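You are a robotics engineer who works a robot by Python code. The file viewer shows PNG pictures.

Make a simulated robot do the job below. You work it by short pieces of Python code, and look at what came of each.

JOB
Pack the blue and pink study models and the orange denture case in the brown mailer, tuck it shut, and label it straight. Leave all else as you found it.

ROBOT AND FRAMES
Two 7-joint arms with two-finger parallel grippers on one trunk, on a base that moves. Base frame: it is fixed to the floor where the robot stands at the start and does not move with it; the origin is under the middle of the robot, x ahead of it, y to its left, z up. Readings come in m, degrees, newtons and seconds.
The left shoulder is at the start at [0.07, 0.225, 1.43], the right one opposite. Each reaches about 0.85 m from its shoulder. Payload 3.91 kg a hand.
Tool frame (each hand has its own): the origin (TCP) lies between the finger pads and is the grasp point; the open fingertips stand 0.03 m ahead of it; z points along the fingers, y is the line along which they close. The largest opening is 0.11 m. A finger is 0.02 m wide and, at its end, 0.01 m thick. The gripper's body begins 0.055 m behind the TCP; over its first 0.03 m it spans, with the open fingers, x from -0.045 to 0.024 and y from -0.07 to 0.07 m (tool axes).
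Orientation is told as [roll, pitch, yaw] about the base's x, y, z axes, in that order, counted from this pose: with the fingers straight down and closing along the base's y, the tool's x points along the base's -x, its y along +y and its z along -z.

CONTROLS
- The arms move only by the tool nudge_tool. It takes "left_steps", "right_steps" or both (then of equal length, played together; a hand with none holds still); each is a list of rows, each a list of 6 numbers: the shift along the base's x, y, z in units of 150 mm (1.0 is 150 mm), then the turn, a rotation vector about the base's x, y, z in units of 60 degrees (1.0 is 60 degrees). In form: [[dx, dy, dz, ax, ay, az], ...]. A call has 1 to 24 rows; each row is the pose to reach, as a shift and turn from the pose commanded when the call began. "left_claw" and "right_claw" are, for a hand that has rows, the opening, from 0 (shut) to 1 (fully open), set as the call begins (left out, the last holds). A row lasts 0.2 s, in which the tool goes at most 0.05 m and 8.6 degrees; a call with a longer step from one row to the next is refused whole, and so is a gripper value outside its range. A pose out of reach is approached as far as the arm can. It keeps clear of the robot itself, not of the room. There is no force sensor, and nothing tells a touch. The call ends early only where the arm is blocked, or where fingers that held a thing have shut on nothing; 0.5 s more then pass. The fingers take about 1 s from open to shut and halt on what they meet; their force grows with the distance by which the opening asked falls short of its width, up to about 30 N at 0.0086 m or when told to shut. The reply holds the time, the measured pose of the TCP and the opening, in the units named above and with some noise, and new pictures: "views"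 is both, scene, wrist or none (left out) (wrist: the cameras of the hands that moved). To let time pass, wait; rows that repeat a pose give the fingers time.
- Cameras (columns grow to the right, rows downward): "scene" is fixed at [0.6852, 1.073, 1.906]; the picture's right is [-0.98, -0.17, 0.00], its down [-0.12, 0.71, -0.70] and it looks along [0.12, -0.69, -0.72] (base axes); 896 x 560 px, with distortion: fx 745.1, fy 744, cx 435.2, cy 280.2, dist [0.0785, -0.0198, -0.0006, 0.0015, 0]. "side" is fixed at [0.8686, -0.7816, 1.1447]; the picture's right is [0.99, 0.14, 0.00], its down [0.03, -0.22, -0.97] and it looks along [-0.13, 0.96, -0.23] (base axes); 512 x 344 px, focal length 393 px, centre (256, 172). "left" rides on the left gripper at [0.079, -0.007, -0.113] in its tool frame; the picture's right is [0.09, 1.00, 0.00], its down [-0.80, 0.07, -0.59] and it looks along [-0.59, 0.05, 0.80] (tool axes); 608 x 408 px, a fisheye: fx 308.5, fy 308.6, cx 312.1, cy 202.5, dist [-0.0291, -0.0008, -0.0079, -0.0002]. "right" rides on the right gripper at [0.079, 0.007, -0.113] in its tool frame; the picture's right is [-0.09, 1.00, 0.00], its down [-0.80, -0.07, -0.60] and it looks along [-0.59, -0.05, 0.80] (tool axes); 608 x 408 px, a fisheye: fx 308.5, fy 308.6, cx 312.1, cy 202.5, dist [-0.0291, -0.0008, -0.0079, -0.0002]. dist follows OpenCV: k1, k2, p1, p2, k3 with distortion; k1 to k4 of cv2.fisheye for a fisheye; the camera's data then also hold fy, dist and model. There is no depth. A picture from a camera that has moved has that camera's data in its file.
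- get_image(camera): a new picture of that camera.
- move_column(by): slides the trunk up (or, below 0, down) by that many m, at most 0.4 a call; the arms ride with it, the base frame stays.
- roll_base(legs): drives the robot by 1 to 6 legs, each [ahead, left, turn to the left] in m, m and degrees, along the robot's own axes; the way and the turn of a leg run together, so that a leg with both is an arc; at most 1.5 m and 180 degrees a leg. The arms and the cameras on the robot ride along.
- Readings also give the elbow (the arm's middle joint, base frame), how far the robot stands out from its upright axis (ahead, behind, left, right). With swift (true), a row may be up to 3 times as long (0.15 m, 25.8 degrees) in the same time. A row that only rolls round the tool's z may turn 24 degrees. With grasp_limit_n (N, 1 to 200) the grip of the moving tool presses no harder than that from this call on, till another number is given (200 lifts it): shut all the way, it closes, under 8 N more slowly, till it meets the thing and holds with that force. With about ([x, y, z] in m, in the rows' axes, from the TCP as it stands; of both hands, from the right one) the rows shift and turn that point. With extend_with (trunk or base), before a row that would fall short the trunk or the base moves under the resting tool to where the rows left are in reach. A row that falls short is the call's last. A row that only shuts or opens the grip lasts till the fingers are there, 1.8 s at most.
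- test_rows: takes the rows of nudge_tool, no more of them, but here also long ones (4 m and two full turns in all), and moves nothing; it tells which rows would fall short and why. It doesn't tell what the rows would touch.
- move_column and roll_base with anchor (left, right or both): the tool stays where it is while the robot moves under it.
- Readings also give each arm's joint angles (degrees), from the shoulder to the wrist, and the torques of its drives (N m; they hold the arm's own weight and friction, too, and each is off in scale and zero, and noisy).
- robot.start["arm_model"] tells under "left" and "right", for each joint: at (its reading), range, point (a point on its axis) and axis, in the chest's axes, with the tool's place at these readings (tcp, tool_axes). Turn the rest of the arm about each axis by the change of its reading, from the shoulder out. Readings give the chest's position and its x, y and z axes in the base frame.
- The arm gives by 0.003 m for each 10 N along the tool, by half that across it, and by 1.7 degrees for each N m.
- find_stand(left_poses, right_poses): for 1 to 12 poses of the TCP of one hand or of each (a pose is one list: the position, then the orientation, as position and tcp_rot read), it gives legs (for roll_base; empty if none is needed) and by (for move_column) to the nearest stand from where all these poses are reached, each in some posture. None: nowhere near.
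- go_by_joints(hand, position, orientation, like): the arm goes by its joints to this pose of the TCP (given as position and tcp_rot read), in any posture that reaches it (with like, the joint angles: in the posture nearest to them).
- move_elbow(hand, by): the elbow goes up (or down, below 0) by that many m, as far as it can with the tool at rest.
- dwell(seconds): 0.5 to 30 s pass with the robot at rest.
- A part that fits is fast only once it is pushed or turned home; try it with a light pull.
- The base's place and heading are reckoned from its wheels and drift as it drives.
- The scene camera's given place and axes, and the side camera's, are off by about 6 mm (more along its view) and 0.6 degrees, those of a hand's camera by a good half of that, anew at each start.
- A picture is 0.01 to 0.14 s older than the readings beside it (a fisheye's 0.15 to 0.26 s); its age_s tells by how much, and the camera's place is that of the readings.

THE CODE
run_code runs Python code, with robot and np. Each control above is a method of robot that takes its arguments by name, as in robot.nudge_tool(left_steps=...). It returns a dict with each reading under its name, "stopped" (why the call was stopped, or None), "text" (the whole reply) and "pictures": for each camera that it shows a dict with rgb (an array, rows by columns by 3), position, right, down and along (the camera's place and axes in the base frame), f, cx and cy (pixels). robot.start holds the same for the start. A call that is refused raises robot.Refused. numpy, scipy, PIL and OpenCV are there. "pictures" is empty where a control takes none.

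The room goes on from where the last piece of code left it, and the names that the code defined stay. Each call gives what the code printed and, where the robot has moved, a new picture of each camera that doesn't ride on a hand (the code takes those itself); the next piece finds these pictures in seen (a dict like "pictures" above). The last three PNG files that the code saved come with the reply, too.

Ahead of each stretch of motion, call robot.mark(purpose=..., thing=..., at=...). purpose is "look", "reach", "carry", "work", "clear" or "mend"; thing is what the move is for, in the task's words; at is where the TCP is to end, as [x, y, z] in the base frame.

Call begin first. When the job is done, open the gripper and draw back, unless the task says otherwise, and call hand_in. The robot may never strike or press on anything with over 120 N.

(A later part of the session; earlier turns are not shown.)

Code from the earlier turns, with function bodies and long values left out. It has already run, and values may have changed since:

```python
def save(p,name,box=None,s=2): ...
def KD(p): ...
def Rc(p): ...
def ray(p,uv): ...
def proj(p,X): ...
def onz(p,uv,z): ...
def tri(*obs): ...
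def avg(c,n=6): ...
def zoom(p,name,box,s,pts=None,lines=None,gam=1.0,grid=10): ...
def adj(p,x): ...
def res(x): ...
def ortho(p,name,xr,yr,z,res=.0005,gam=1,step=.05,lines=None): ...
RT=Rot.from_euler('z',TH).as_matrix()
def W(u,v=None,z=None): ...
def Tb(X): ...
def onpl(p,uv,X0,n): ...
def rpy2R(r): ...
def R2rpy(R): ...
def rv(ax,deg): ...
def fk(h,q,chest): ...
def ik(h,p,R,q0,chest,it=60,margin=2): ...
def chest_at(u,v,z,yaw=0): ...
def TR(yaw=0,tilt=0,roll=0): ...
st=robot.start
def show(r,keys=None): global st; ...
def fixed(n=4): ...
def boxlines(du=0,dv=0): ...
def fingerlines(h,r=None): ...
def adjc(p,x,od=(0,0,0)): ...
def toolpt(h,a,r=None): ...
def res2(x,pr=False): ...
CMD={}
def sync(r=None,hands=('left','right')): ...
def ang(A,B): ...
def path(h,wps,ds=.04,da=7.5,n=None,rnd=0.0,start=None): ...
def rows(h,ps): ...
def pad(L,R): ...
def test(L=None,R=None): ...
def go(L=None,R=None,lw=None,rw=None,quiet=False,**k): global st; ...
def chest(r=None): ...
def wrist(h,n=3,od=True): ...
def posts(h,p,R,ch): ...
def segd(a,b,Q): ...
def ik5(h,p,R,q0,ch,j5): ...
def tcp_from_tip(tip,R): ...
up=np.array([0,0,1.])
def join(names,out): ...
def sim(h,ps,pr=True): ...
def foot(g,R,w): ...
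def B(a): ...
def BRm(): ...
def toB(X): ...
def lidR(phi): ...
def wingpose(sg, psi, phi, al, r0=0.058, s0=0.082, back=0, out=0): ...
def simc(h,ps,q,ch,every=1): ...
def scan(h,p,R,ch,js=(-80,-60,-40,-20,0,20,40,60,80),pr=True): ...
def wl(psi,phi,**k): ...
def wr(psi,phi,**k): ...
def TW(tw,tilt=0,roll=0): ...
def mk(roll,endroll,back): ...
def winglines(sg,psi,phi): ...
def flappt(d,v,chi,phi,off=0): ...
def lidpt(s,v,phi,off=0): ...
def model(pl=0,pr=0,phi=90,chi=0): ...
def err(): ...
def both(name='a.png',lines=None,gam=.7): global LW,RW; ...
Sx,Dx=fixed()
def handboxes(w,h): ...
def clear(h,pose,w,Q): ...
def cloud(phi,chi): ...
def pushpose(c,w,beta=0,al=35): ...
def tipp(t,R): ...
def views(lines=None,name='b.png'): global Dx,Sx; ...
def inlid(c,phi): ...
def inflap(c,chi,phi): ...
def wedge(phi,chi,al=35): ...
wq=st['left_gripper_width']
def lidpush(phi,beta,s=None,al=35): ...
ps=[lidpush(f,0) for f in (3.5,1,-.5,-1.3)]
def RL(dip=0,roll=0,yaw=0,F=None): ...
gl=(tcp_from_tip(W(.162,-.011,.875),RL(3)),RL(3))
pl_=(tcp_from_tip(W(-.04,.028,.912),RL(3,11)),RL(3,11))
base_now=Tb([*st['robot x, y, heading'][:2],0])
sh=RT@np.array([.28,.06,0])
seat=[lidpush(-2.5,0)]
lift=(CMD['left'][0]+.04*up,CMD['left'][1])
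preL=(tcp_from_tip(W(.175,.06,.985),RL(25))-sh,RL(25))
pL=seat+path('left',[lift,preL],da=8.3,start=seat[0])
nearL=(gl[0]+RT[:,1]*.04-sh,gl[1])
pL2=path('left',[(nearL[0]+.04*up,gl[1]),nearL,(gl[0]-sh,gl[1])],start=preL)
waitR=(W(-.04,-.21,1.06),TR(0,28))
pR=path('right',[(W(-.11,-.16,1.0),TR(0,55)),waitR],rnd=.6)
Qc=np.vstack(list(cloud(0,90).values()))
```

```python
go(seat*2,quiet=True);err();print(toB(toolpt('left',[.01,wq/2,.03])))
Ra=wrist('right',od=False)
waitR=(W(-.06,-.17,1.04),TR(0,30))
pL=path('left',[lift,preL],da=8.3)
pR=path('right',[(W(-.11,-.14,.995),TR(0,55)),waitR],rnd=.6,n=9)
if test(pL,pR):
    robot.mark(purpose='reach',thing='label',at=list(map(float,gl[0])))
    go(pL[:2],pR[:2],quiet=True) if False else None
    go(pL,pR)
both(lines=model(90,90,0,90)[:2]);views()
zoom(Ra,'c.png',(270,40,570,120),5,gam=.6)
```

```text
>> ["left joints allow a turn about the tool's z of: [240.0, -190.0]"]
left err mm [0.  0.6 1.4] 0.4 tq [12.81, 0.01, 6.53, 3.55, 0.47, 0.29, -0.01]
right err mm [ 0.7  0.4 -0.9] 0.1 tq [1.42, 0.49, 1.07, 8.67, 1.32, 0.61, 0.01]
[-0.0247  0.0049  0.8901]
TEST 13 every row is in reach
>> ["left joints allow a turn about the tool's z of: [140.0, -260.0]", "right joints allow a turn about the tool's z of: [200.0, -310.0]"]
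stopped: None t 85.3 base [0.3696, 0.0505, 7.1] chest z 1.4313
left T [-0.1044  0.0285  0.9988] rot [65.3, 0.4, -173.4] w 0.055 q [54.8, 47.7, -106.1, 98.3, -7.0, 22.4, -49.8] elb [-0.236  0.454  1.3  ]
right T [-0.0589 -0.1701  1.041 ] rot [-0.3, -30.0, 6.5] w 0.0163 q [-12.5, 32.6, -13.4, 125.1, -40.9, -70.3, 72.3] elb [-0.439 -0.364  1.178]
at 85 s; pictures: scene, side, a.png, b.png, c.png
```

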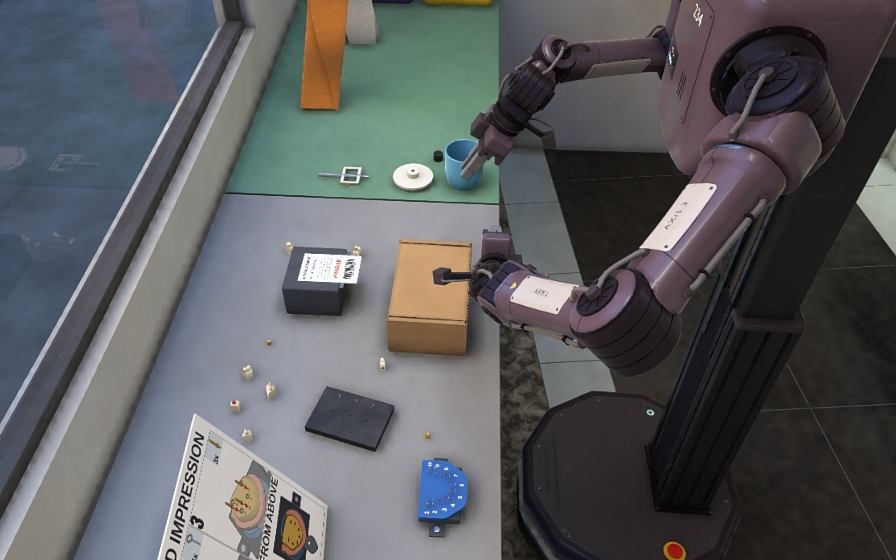

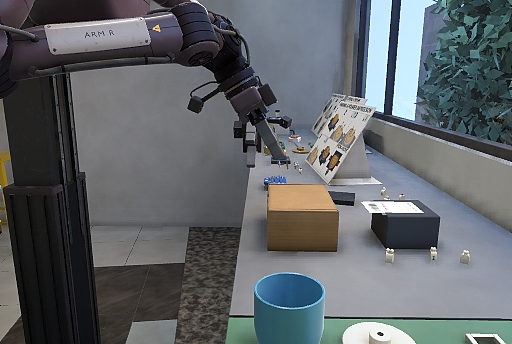

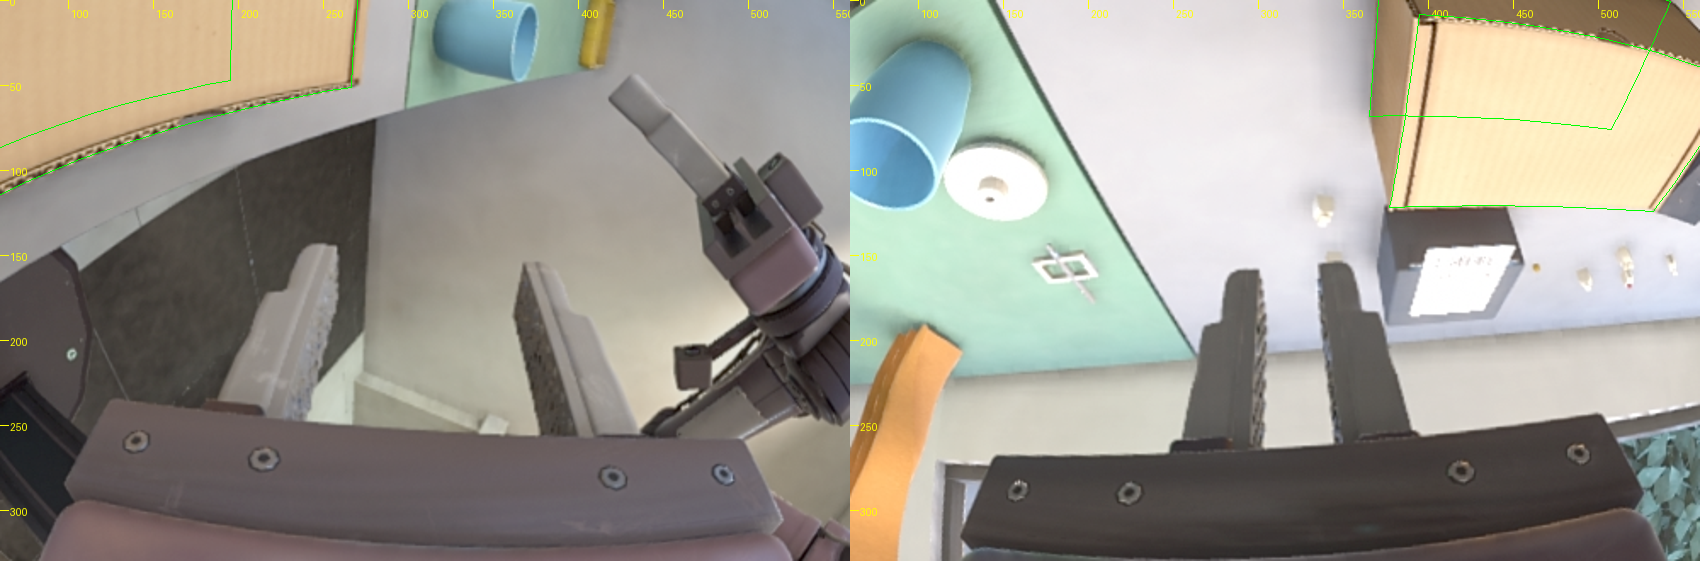

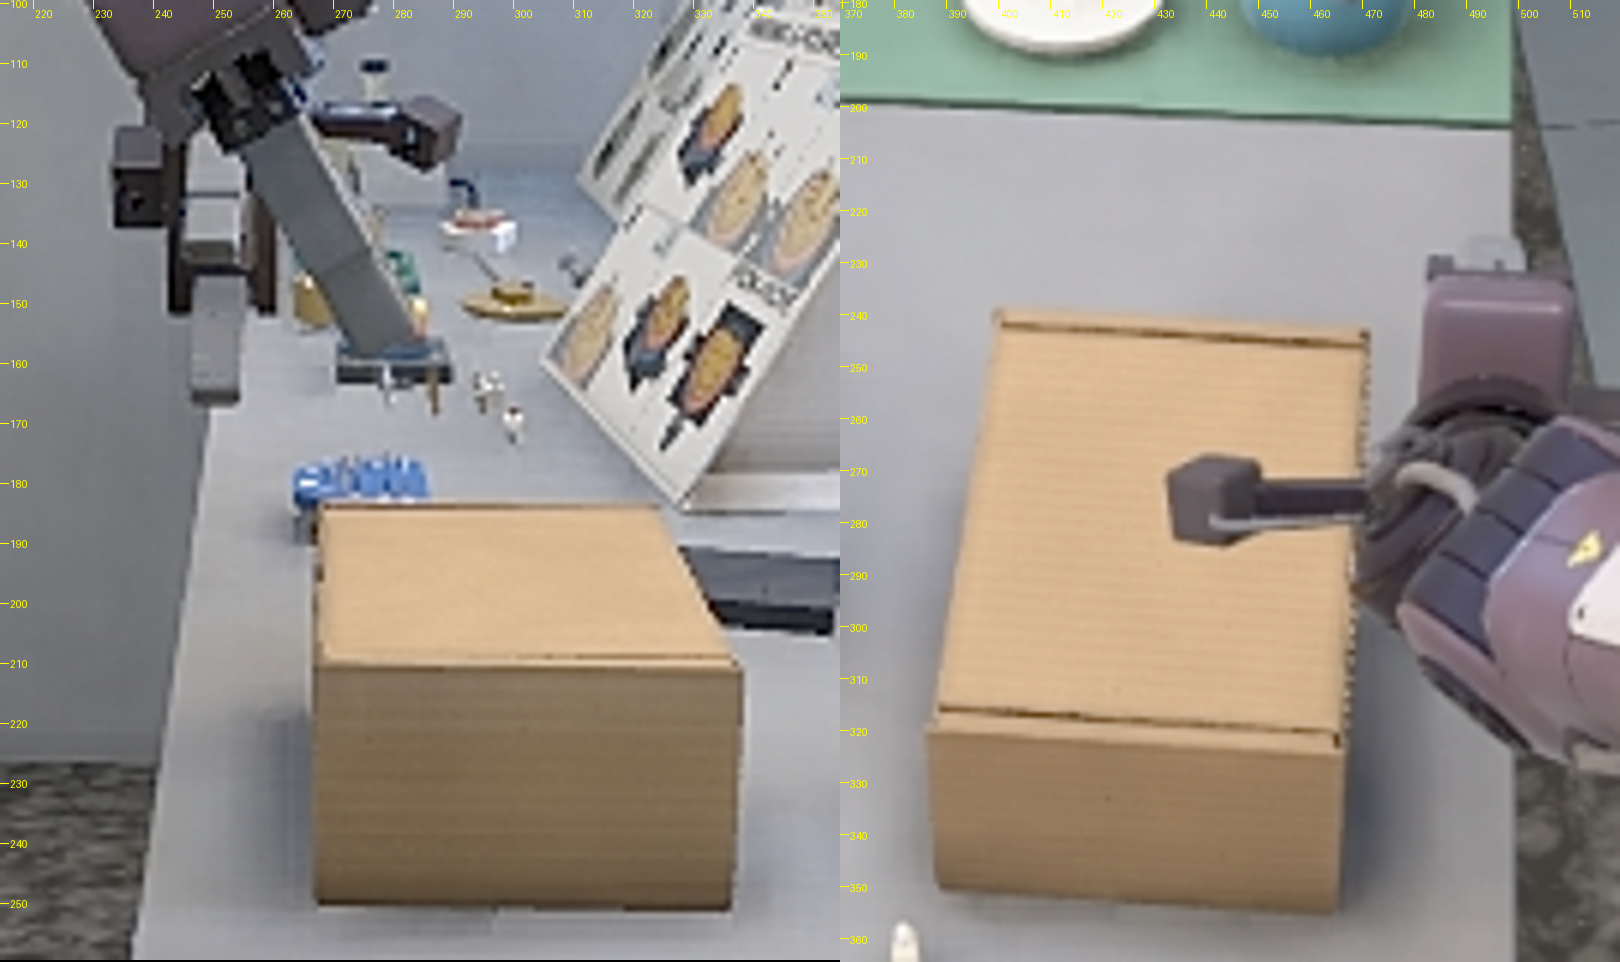

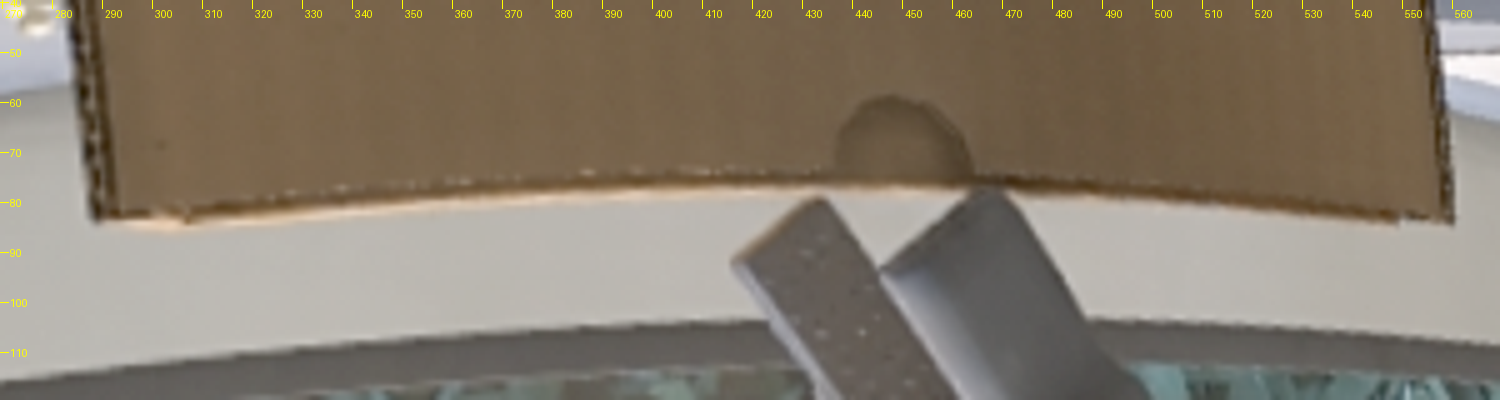

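```python
Sclosed,Dclosed=Sx,Dx
r=robot.roll_base(legs=[[.278,.055,-.3]]);show(r);sync()
L20=wrist('left',od=False);R20i=wrist('right',od=False)
LAB=[(.149,-.0728),(.149,.005),(.2645,.0045),(.2645,-.0735),(.149,-.0728)]
def lablines(du,dv,z=.8752): return [[W(u+du,v+dv,z) for u,v in LAB]]
zoom(L20,'a.png',(0,0,608,408),2,lines=lablines(.003,.003),grid=20)
zoom(R20i,'b.png',(200,0,560,200),4,lines=lablines(.003,.003),grid=20)
```

```text
stopped: None t 88.2 base [0.6467, 0.1383, 6.8] chest z 1.4312
left T [0.18   0.0836 0.9988] rot [65.1, 0.1, -173.4] w 0.055 q [54.7, 47.7, -106.1, 98.3, -7.0, 22.4, -49.7] elb [0.048 0.511 1.302]
right T [ 0.2256 -0.1139  1.0402] rot [-0.3, -30.1, 6.3] w 0.0163 q [-12.5, 32.6, -13.4, 125.1, -40.9, -70.3, 72.3] elb [-0.158 -0.308  1.181]
at 88 s; pictures: scene, side, a.png, b.png
```

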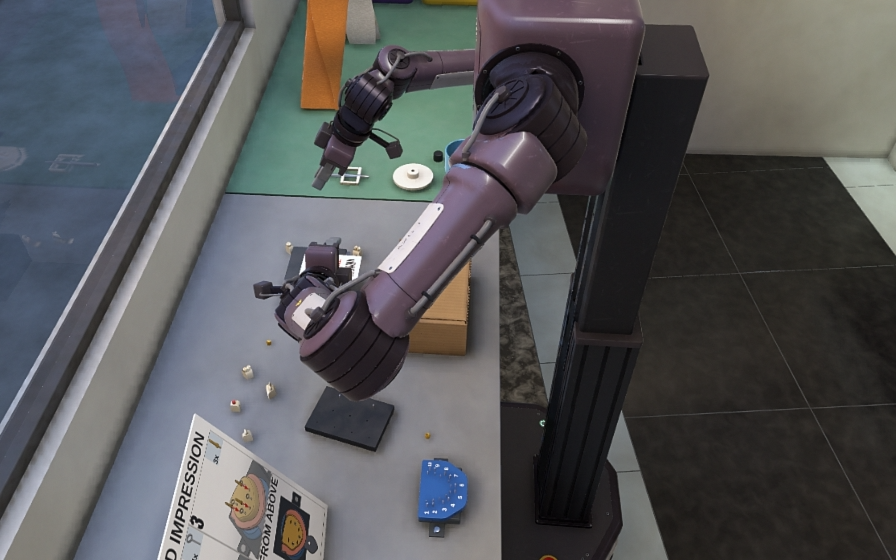

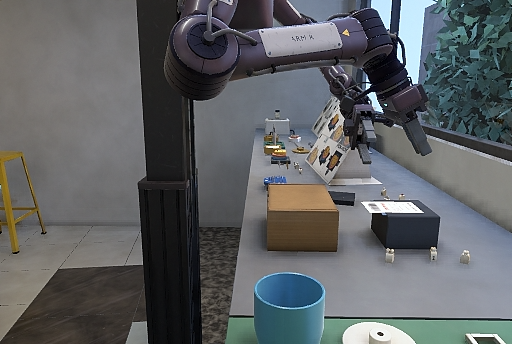

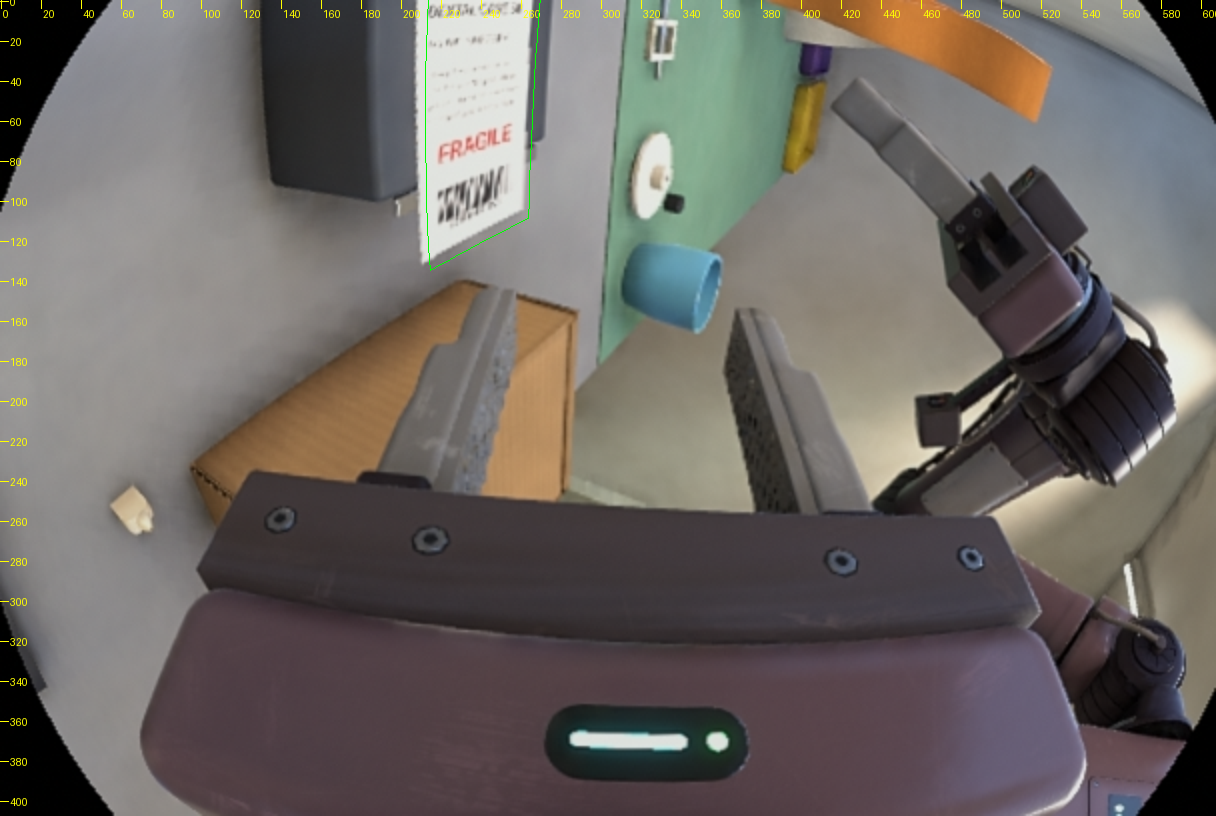

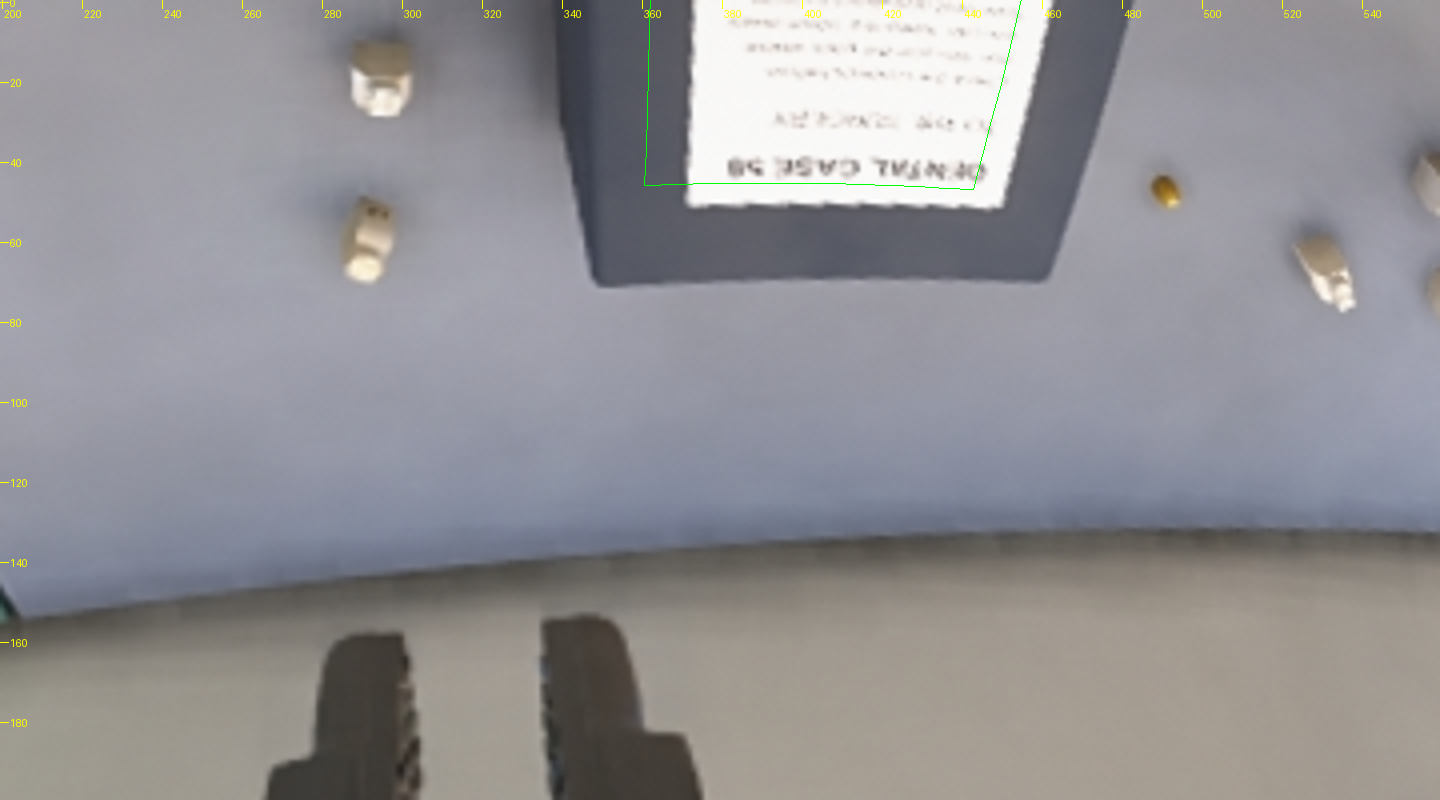

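```python
cs=[Tb(onz(L20,uv,.8745)) for uv in [(210,131.5),(262,105)]];print(cs,[Tb(onz(L20,uv,.873)) for uv in [(198,107),(208,104),(189,99)]])
print([Tb(onz(R20i,uv,.8745)) for uv in [(371,51),(450,51.5)]])
print('box corner',Tb(onz(L20,(95,233),.801)),'tooth',Tb(onz(L20,(73,263),.823)))
du,dv=cs[0][0]-.149,cs[0][1]-.005;print(du,dv)
Rg=RL(3)
near=(tcp_from_tip(W(.159+du,.03+dv,.877),Rg),Rg)
pL=path('left',[(near[0]+.035*up+RT[:,1]*.005,RL(6)),near],rnd=.5,ds=.03,da=6)
env=np.vstack([np.array([W(u+du,v+dv,z) for u in np.arange(.183,.292,.005) for v in np.arange(-.092,.026,.0045) for z in (.873,.86,.845,.83)]),
 np.array([W(.079+du,v+dv,z) for v in np.arange(-.1,.11,.005) for z in np.arange(.81,.895,.008)]),np.array([W(.086+du,.146+dv,.826)]),np.array([W(u+du,v+dv,.824) for u in np.arange(.06,.2,.01) for v in np.arange(.21,.32,.01)])])
print([clear('left',p,.055,env) for p in pL]);simc('left',pL,st['left_joint angles'],chest(),2)
if test(pL):
    go(pL,lw=.026);err()
    L21=wrist('left',od=False)
    zoom(L21,'a.png',(150,0,450,260),4,lines=lablines(du,dv,.8745)+fingerlines('left'),grid=20)
    Sx,Dx=fixed();zoom(Dx,'b.png',(310,140,450,265),8,gam=.7)
```

```text
[array([0.1567, 0.0128, 0.8745]), array([ 0.1565, -0.0673,  0.8745])] [array([0.1816, 0.0234, 0.873 ]), array([0.1805, 0.0117, 0.873 ]), array([0.191 , 0.0326, 0.873 ])]
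[array([ 0.2745, -0.0608,  0.8745]), array([0.2732, 0.0165, 0.8745])]
box corner [0.0842 0.1133 0.801 ] tooth [0.091  0.1523 0.823 ]
0.0077265135433908505 0.007757176041082917
[(0.0656, 'tip-'), (0.044, 'tip-'), (0.0256, 'tip-'), (0.0178, 'tip-'), (0.0147, 'wrist')]
left 0 [0.176 0.081 0.975] [  50.   44. -106.   91.   -2.   30.  -51.] 0.0 elb [0.047 0.495 1.28 ]
left 2 [0.169 0.075 0.928] [  39.   35. -103.   73.    8.   45.  -52.] 0.0 elb [0.034 0.458 1.23 ]
left 4 [0.167 0.068 0.879] [ 30.  23. -98.  49.  12.  61. -52.] 0.0001 elb [0.018 0.397 1.184]
TEST 5 every row is in reach
>> ["left joints allow a turn about the tool's z of: [170.0, -290.0]"]
stopped: None t 90.0 base [0.6467, 0.1383, 6.8] chest z 1.431
left T [0.165  0.0653 0.8789] rot [87.1, 0.2, -173.5] w 0.0339 q [30.1, 23.0, -97.7, 49.9, 11.2, 60.3, -53.2] elb [0.017 0.397 1.186]
right T [ 0.2245 -0.1156  1.0423] rot [-0.3, -30.1, 6.3] w 0.0163 q [-12.4, 32.6, -13.4, 125.0, -40.9, -70.3, 72.3] elb [-0.158 -0.308  1.181]
left err mm [-1.7 -2.4  0.3] 0.3 tq [10.8, 1.45, 4.01, 3.18, 1.11, 0.69, -0.08]
right err mm [-1.  -1.7  2.1] 0.0 tq [3.81, 3.03, 3.29, 10.46, 0.84, 0.13, 0.02]
at 90 s; pictures: scene, side, a.png, b.png
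```

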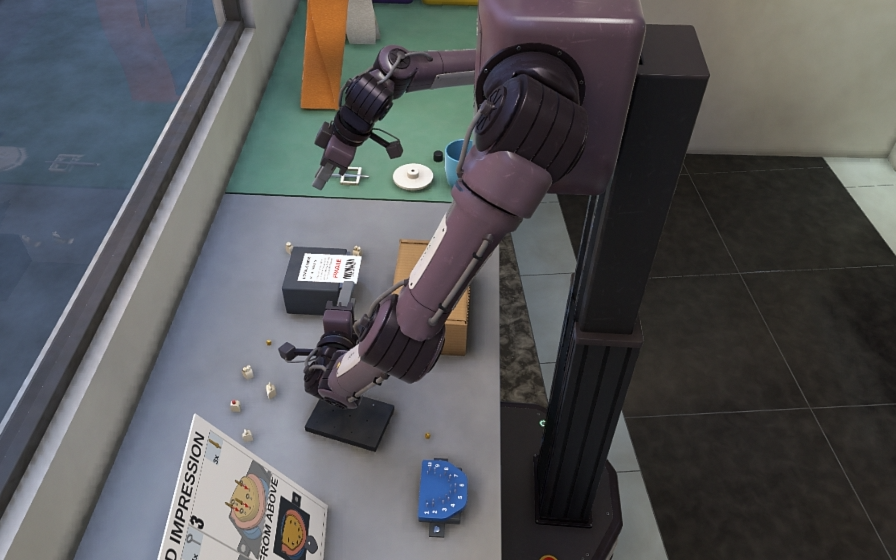

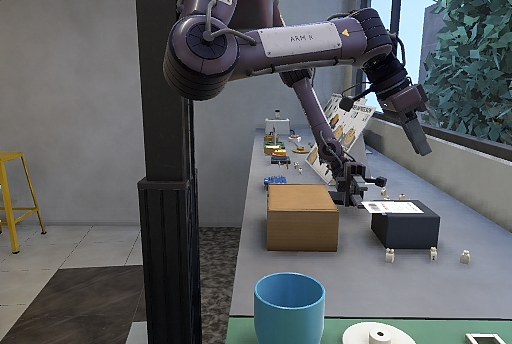

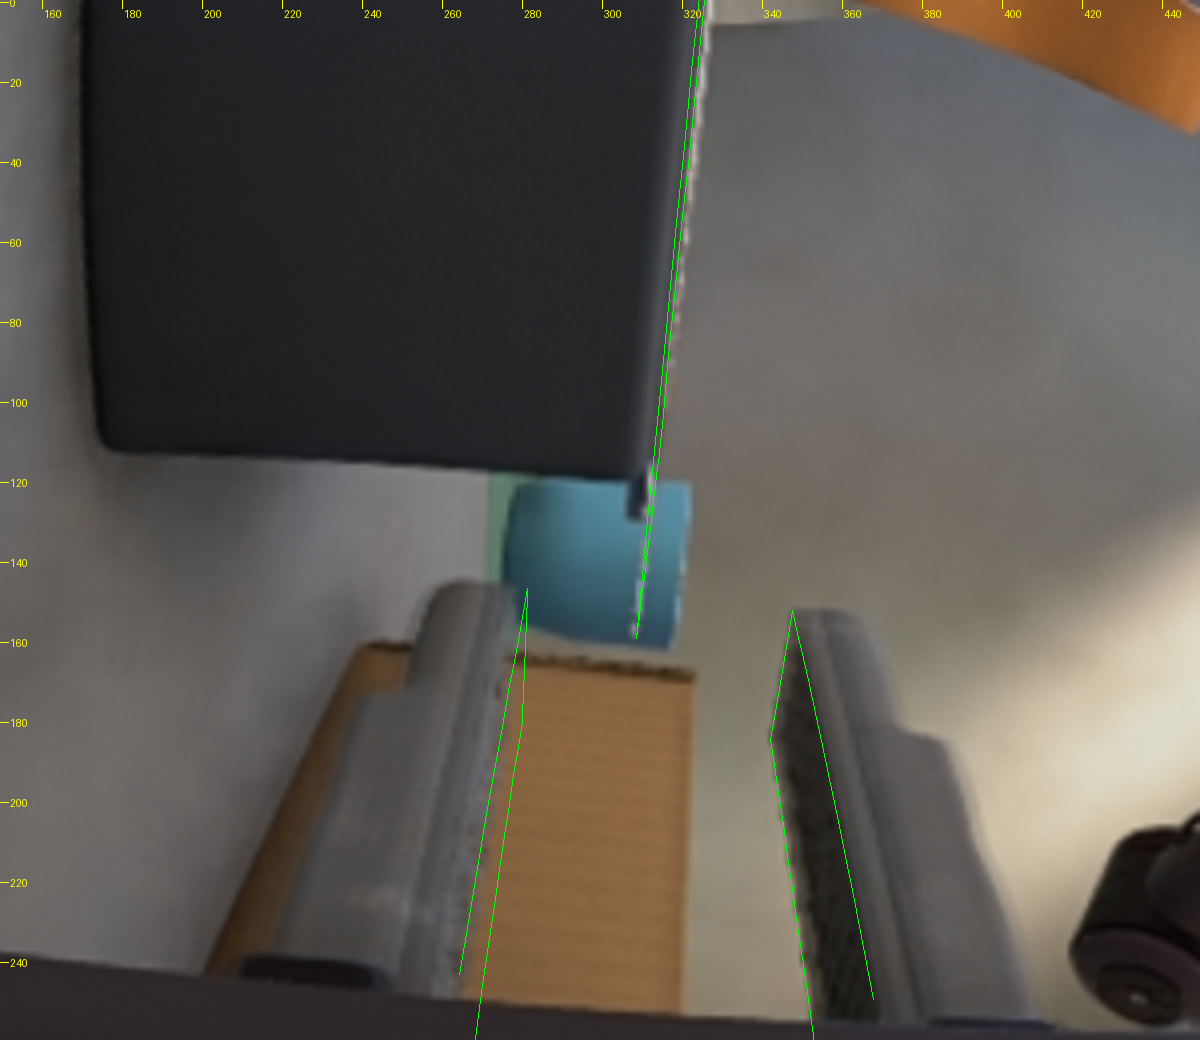

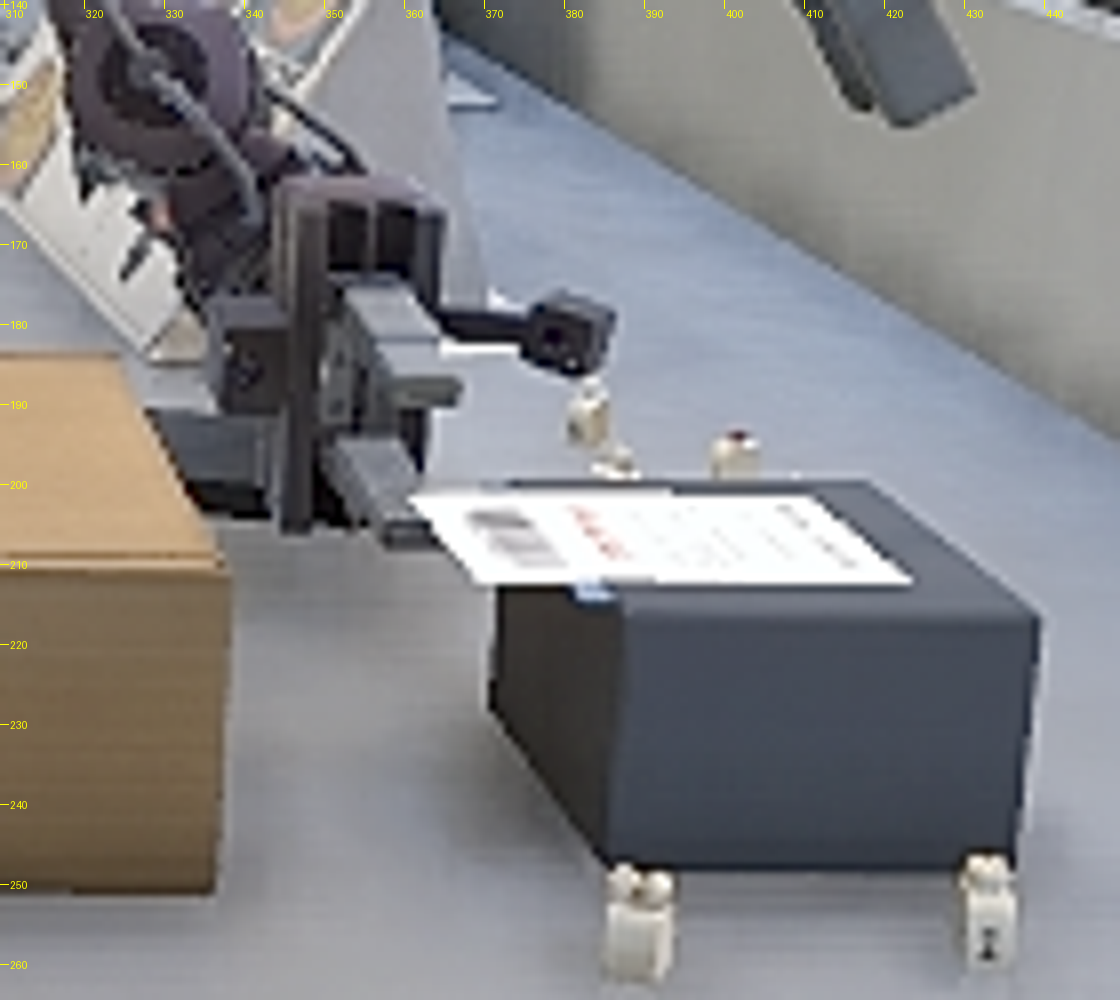

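```python
sync()
Rg=RL(2.5)
gl=(tcp_from_tip(W(.1665,-.007,.8765),Rg),Rg)
ps=[(gl[0]+RT[:,1]*d,Rg) for d in (.025,.01,0)]
go(ps,lw=.022,grasp_limit_n=25);err()
L22=wrist('left',od=False)
print(Tb(toolpt('left',[0,0,.03])))
zoom(L22,'a.png',(200,40,420,260),5,lines=lablines(du,dv,.8745),grid=20,gam=.6)
Sx,Dx=fixed();zoom(Dx,'c1.png',(330,150,445,255),7,gam=.7);zoom(Sx,'c2.png',(275,230,385,335),7,gam=.7);join(['c1.png','c2.png'],'b.png')
```

```text
>> ["left joints allow a turn about the tool's z of: [170.0, -290.0]"]
stopped: None t 91.1 base [0.6467, 0.1382, 6.8] chest z 1.431
left T [0.1677 0.0236 0.878 ] rot [87.5, 0.0, -173.1] w 0.023 q [29.6, 17.2, -97.0, 46.3, 10.6, 58.3, -53.3] elb [0.019 0.369 1.173]
right T [ 0.2245 -0.116   1.0423] rot [-0.2, -30.1, 6.3] w 0.0163 q [-12.4, 32.6, -13.4, 125.0, -40.9, -70.3, 72.3] elb [-0.158 -0.308  1.181]
left err mm [1.2 0.6 0.2] 0.2 tq [10.72, -0.55, 3.83, 3.82, 0.96, 0.63, -0.03]
right err mm [-0.  -0.4  0. ] 0.1 tq [3.44, 3.29, 3.06, 10.66, 0.9, 0.09, -0.01]
[ 0.1678 -0.0064  0.8767]
at 91 s; pictures: scene, side, a.png, b.png
```

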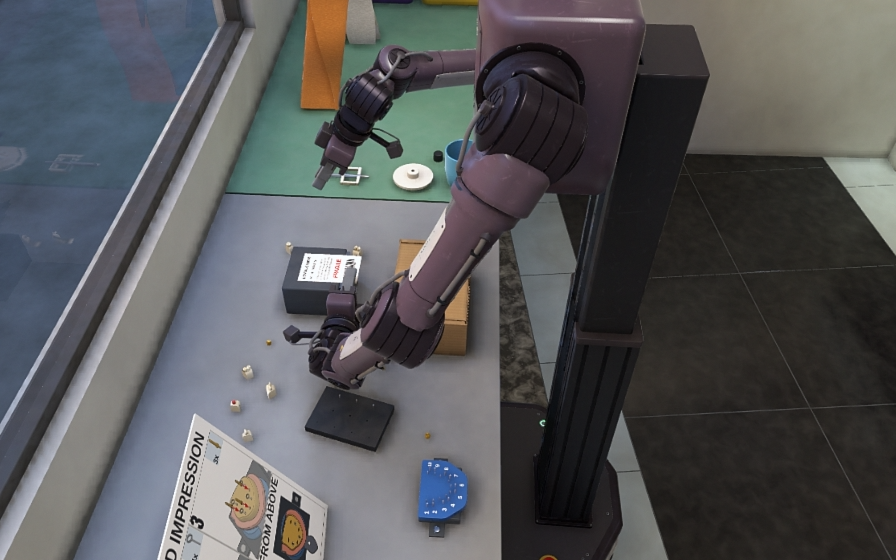

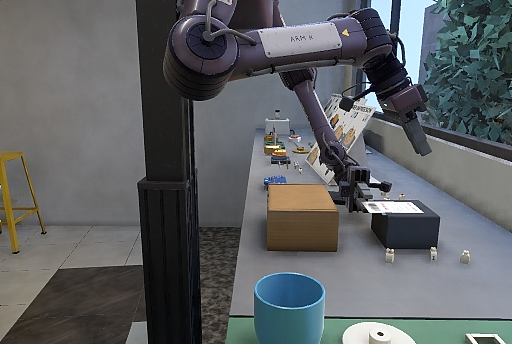

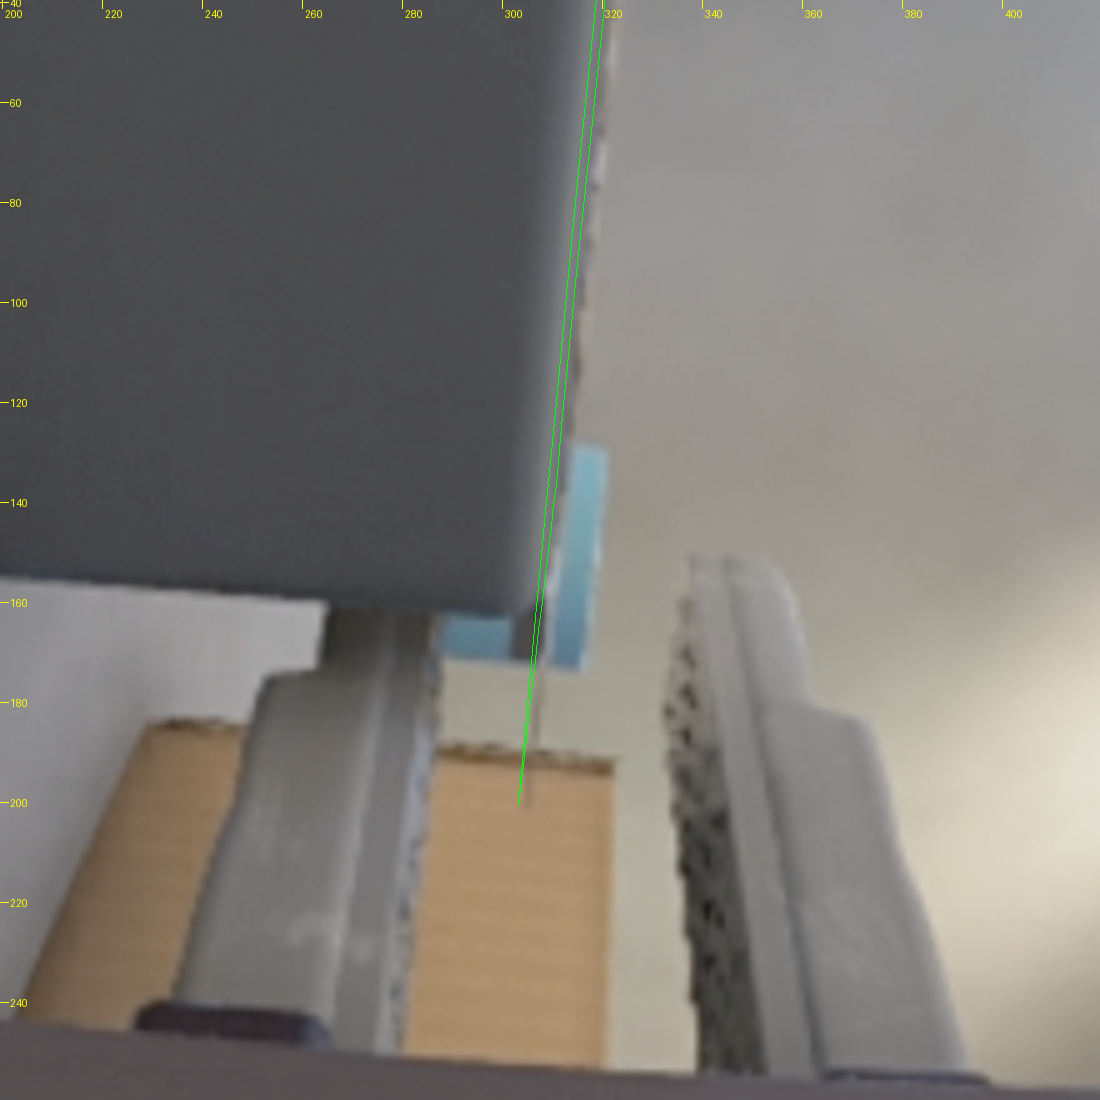

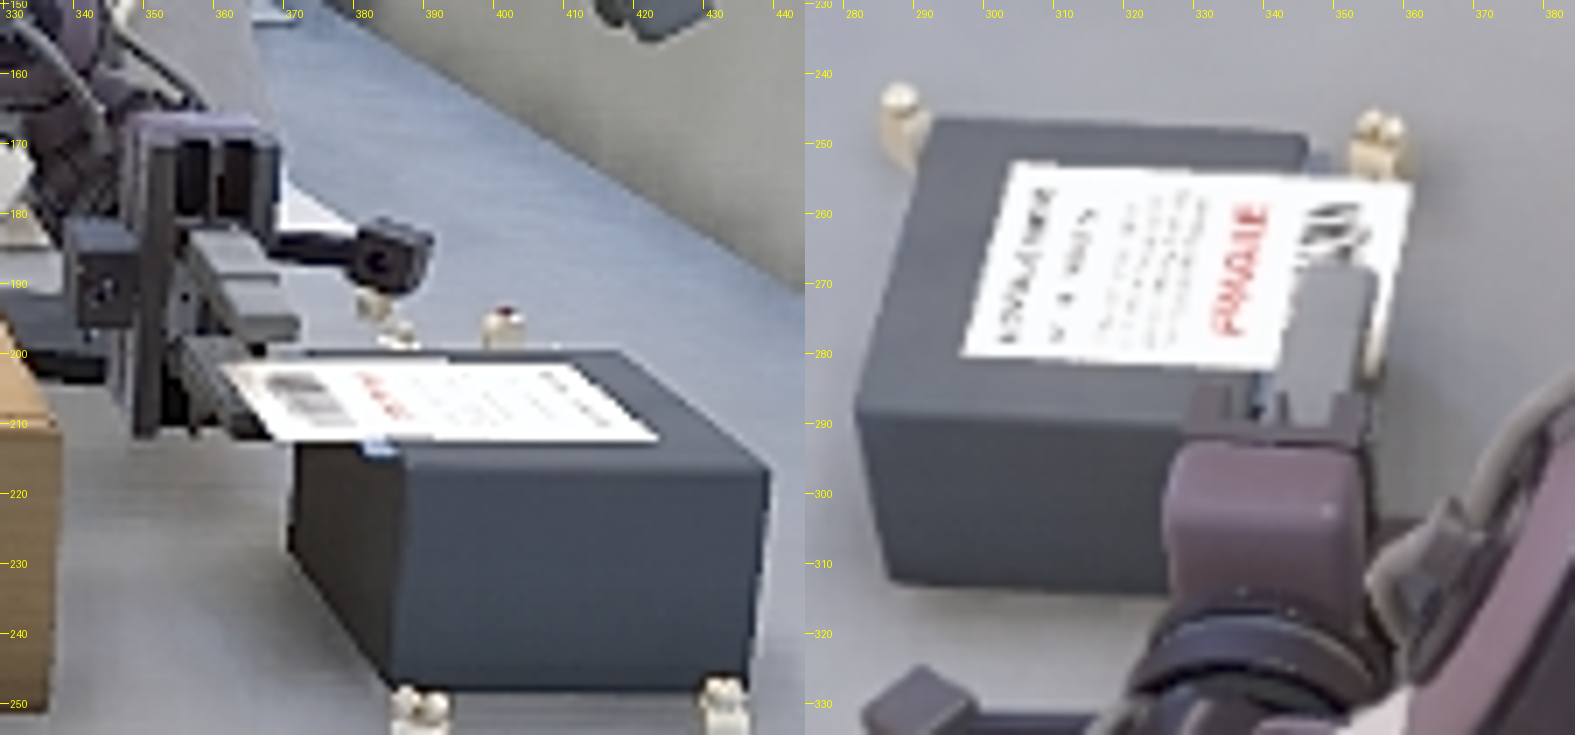

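```python
g2=(gl[0]-RT[:,0]*.0015,Rg)
go([g2],lw=0,grasp_limit_n=25);err()
L23=wrist('left',od=False);stg=st
robot.mark(purpose='carry',thing='label',at=list(map(float,W(-.04,.06,.912))))
if st['left_gripper_width']<.003:
    go([(g2[0]+RT@[-a,0,b],Rg) for a,b in ((.002,.002),(.006,.006),(.011,.013),(.015,.022))]);err()
L24=wrist('left',od=False)
zoom(L23,'c1.png',(200,0,420,260),3.5,grid=20,gam=.6);zoom(L24,'c2.png',(200,0,420,260),3.5,grid=20,gam=.6);join(['c1.png','c2.png'],'a.png')
Sx,Dx=fixed();zoom(Dx,'c1.png',(330,150,445,255),7,gam=.7);zoom(Sx,'c2.png',(275,230,385,335),7,gam=.7);join(['c1.png','c2.png'],'b.png')
```

```text
>> ["left joints allow a turn about the tool's z of: [170.0, -290.0]"]
stopped: None t 92.4 base [0.6467, 0.1382, 6.8] chest z 1.4304
left T [0.1666 0.023  0.8769] rot [87.3, -0.1, -173.1] w 0.0006 q [29.6, 17.8, -97.1, 47.3, 10.6, 57.8, -53.3] elb [0.016 0.37  1.176]
right T [ 0.2243 -0.1161  1.0413] rot [-0.2, -30.1, 6.3] w 0.0163 q [-12.4, 32.6, -13.4, 125.0, -40.9, -70.3, 72.3] elb [-0.158 -0.308  1.181]
left err mm [ 1.6  0.  -0.9] 0.3 tq [9.99, -0.34, 4.05, 3.19, 0.96, 0.79, -0.08]
right err mm [-0.3 -0.5 -1. ] 0.1 tq [3.25, 3.35, 3.22, 10.81, 0.94, 0.1, -0.02]
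>> ["left joints allow a turn about the tool's z of: [170.0, -310.0]"]
stopped: None t 93.8 base [0.6467, 0.1383, 6.8] chest z 1.4304
left T [0.1503 0.0249 0.8988] rot [87.3, -0.1, -173.1] w 0.0006 q [30.6, 23.9, -98.6, 59.0, 11.0, 52.1, -53.8] elb [0.016 0.403 1.184]
right T [ 0.2242 -0.1158  1.0414] rot [-0.2, -30.1, 6.3] w 0.0163 q [-12.4, 32.6, -13.4, 125.0, -40.9, -70.3, 72.3] elb [-0.156 -0.31   1.176]
left err mm [ 0.3  2.  -1. ] 0.3 tq [9.48, -0.67, 4.43, 3.64, 1.08, 0.86, -0.01]
right err mm [-0.3 -0.2 -0.9] 0.1 tq [3.08, 3.36, 3.1, 11.09, 0.95, 0.09, 0.0]
at 94 s; pictures: scene, side, a.png, b.png
```

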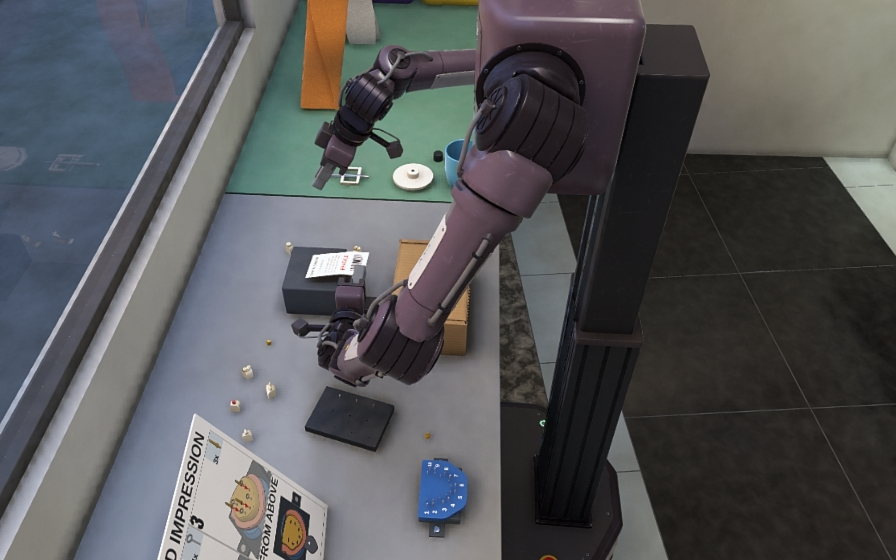

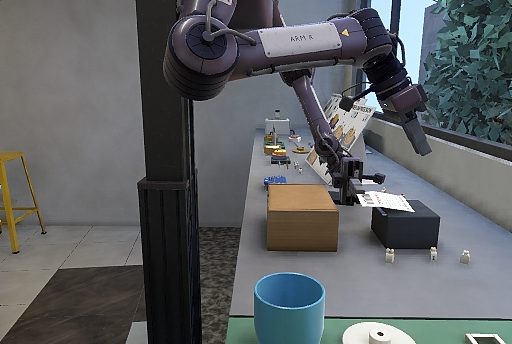

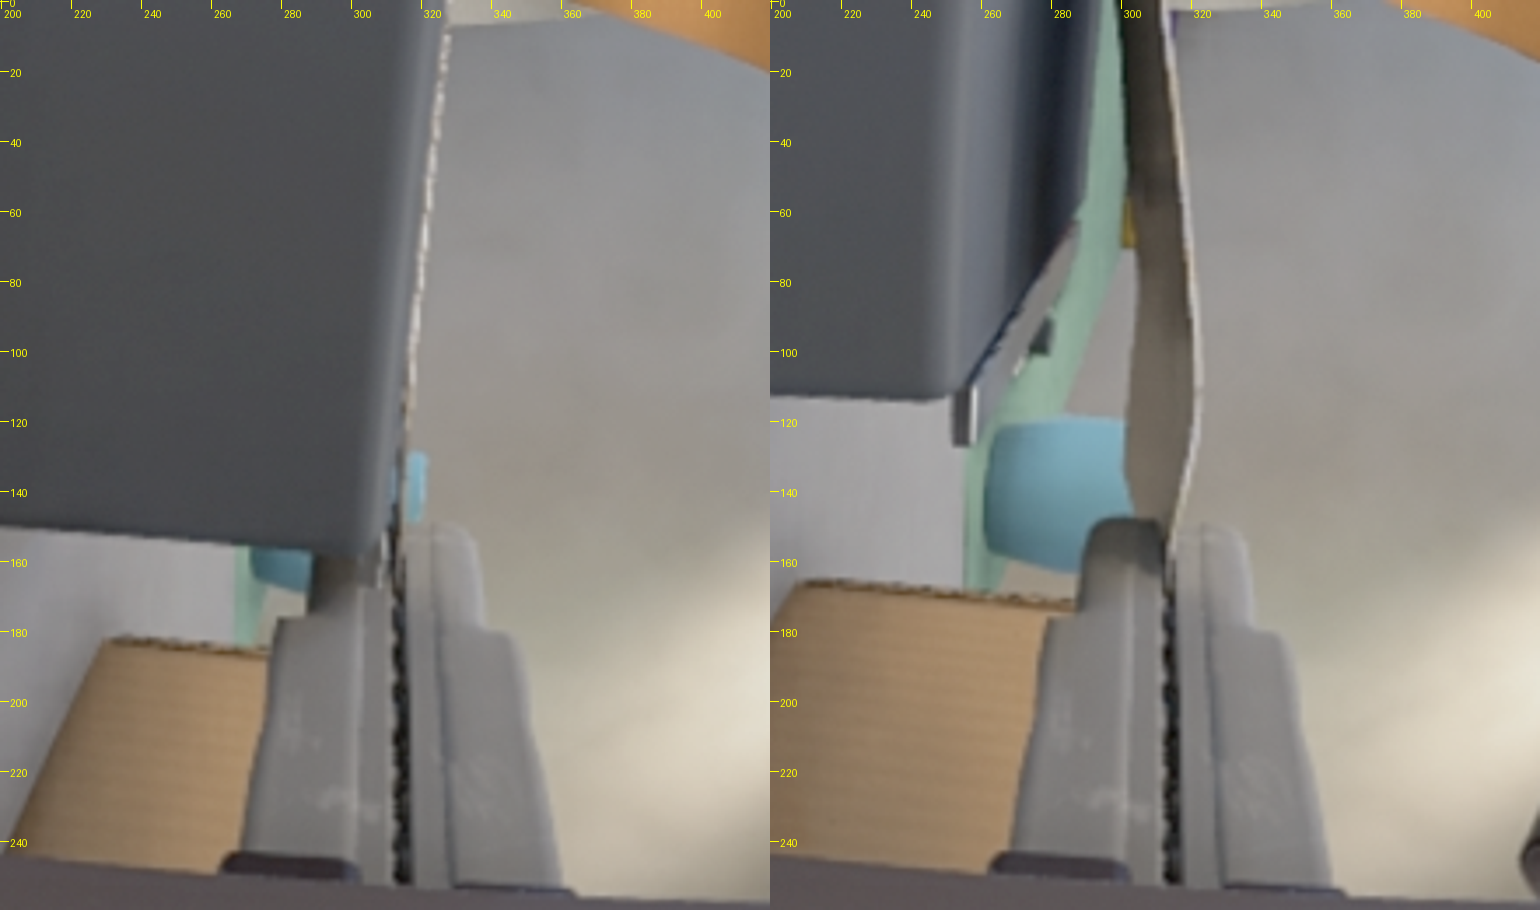

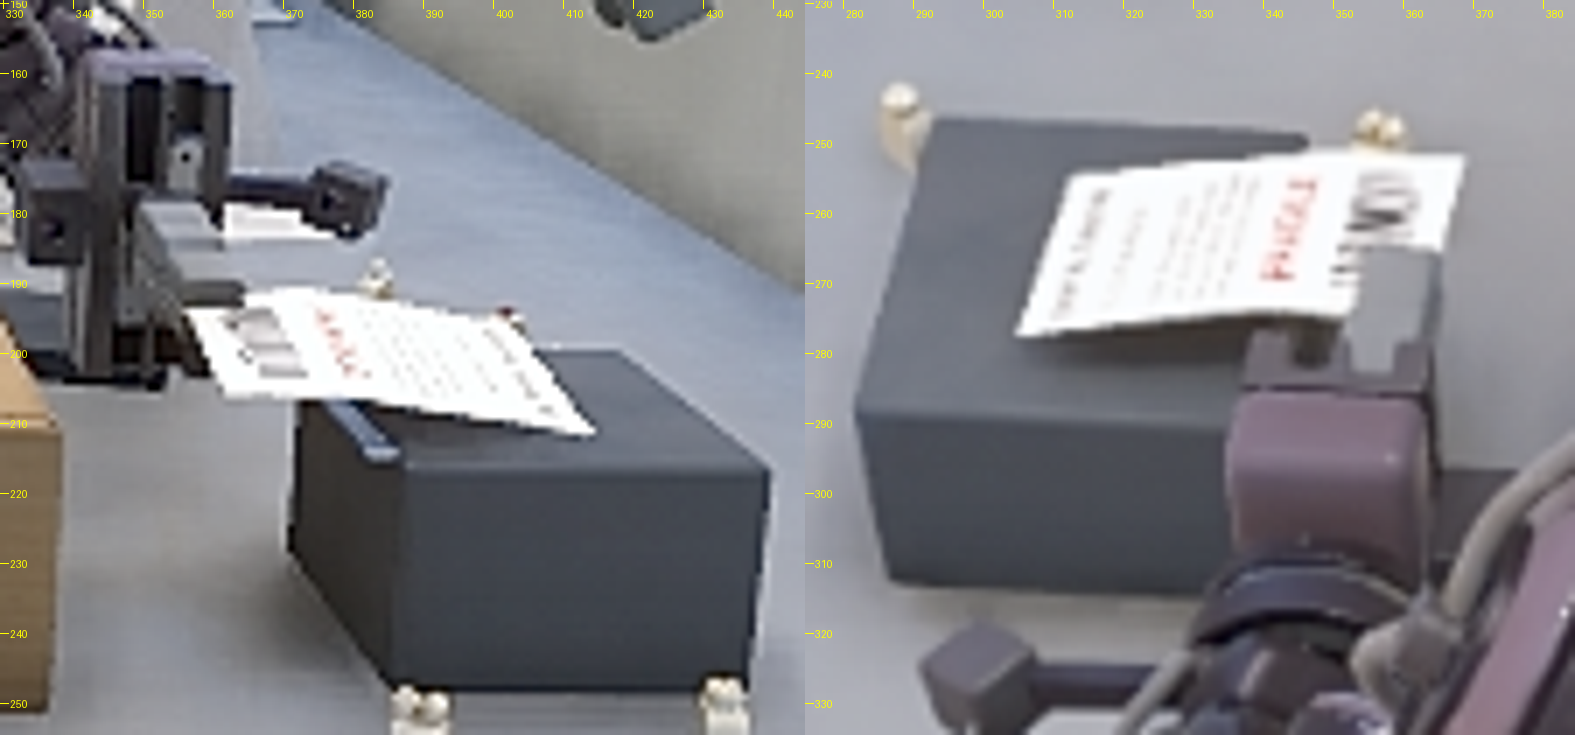

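```python
sync()
hi=(tcp_from_tip(W(.145,.035,.985),Rg),Rg)
ps=path('left',[(CMD['left'][0]+RT@[-.005,0,.05],Rg),hi],ds=.02,rnd=.6)
if test(ps): go(ps);err()
L25=wrist('left',od=False);R25=wrist('right',od=False)
save(np.hstack([L25['rgb'],R25['rgb']]),'a.png',None,1.5)
Sx,Dx=fixed();zoom(Dx,'c1.png',(320,110,435,225),7,gam=.7);zoom(Sx,'c2.png',(275,190,385,305),7,gam=.7);join(['c1.png','c2.png'],'b.png')
```

```text
TEST 6 every row is in reach
>> ["left joints allow a turn about the tool's z of: [150.0, -280.0]"]
stopped: None t 95.5 base [0.6467, 0.1383, 6.8] chest z 1.4315
left T [0.146  0.0651 0.9866] rot [87.8, -0.2, -173.5] w 0.0006 q [37.5, 41.9, -99.7, 85.5, 8.2, 44.7, -53.0] elb [0.017 0.485 1.24 ]
right T [ 0.2246 -0.1146  1.0401] rot [-0.3, -30.1, 6.3] w 0.0163 q [-12.4, 32.6, -13.4, 125.0, -40.9, -70.3, 72.3] elb [-0.156 -0.31   1.176]
left err mm [1.  0.1 0.3] 0.4 tq [10.1, 1.74, 5.94, 4.68, 1.13, 0.86, 0.03]
right err mm [ 0.3  1.2 -1.3] 0.1 tq [3.72, 2.69, 3.29, 10.45, 0.83, 0.02, -0.04]
at 96 s; pictures: scene, side, a.png, b.png
```

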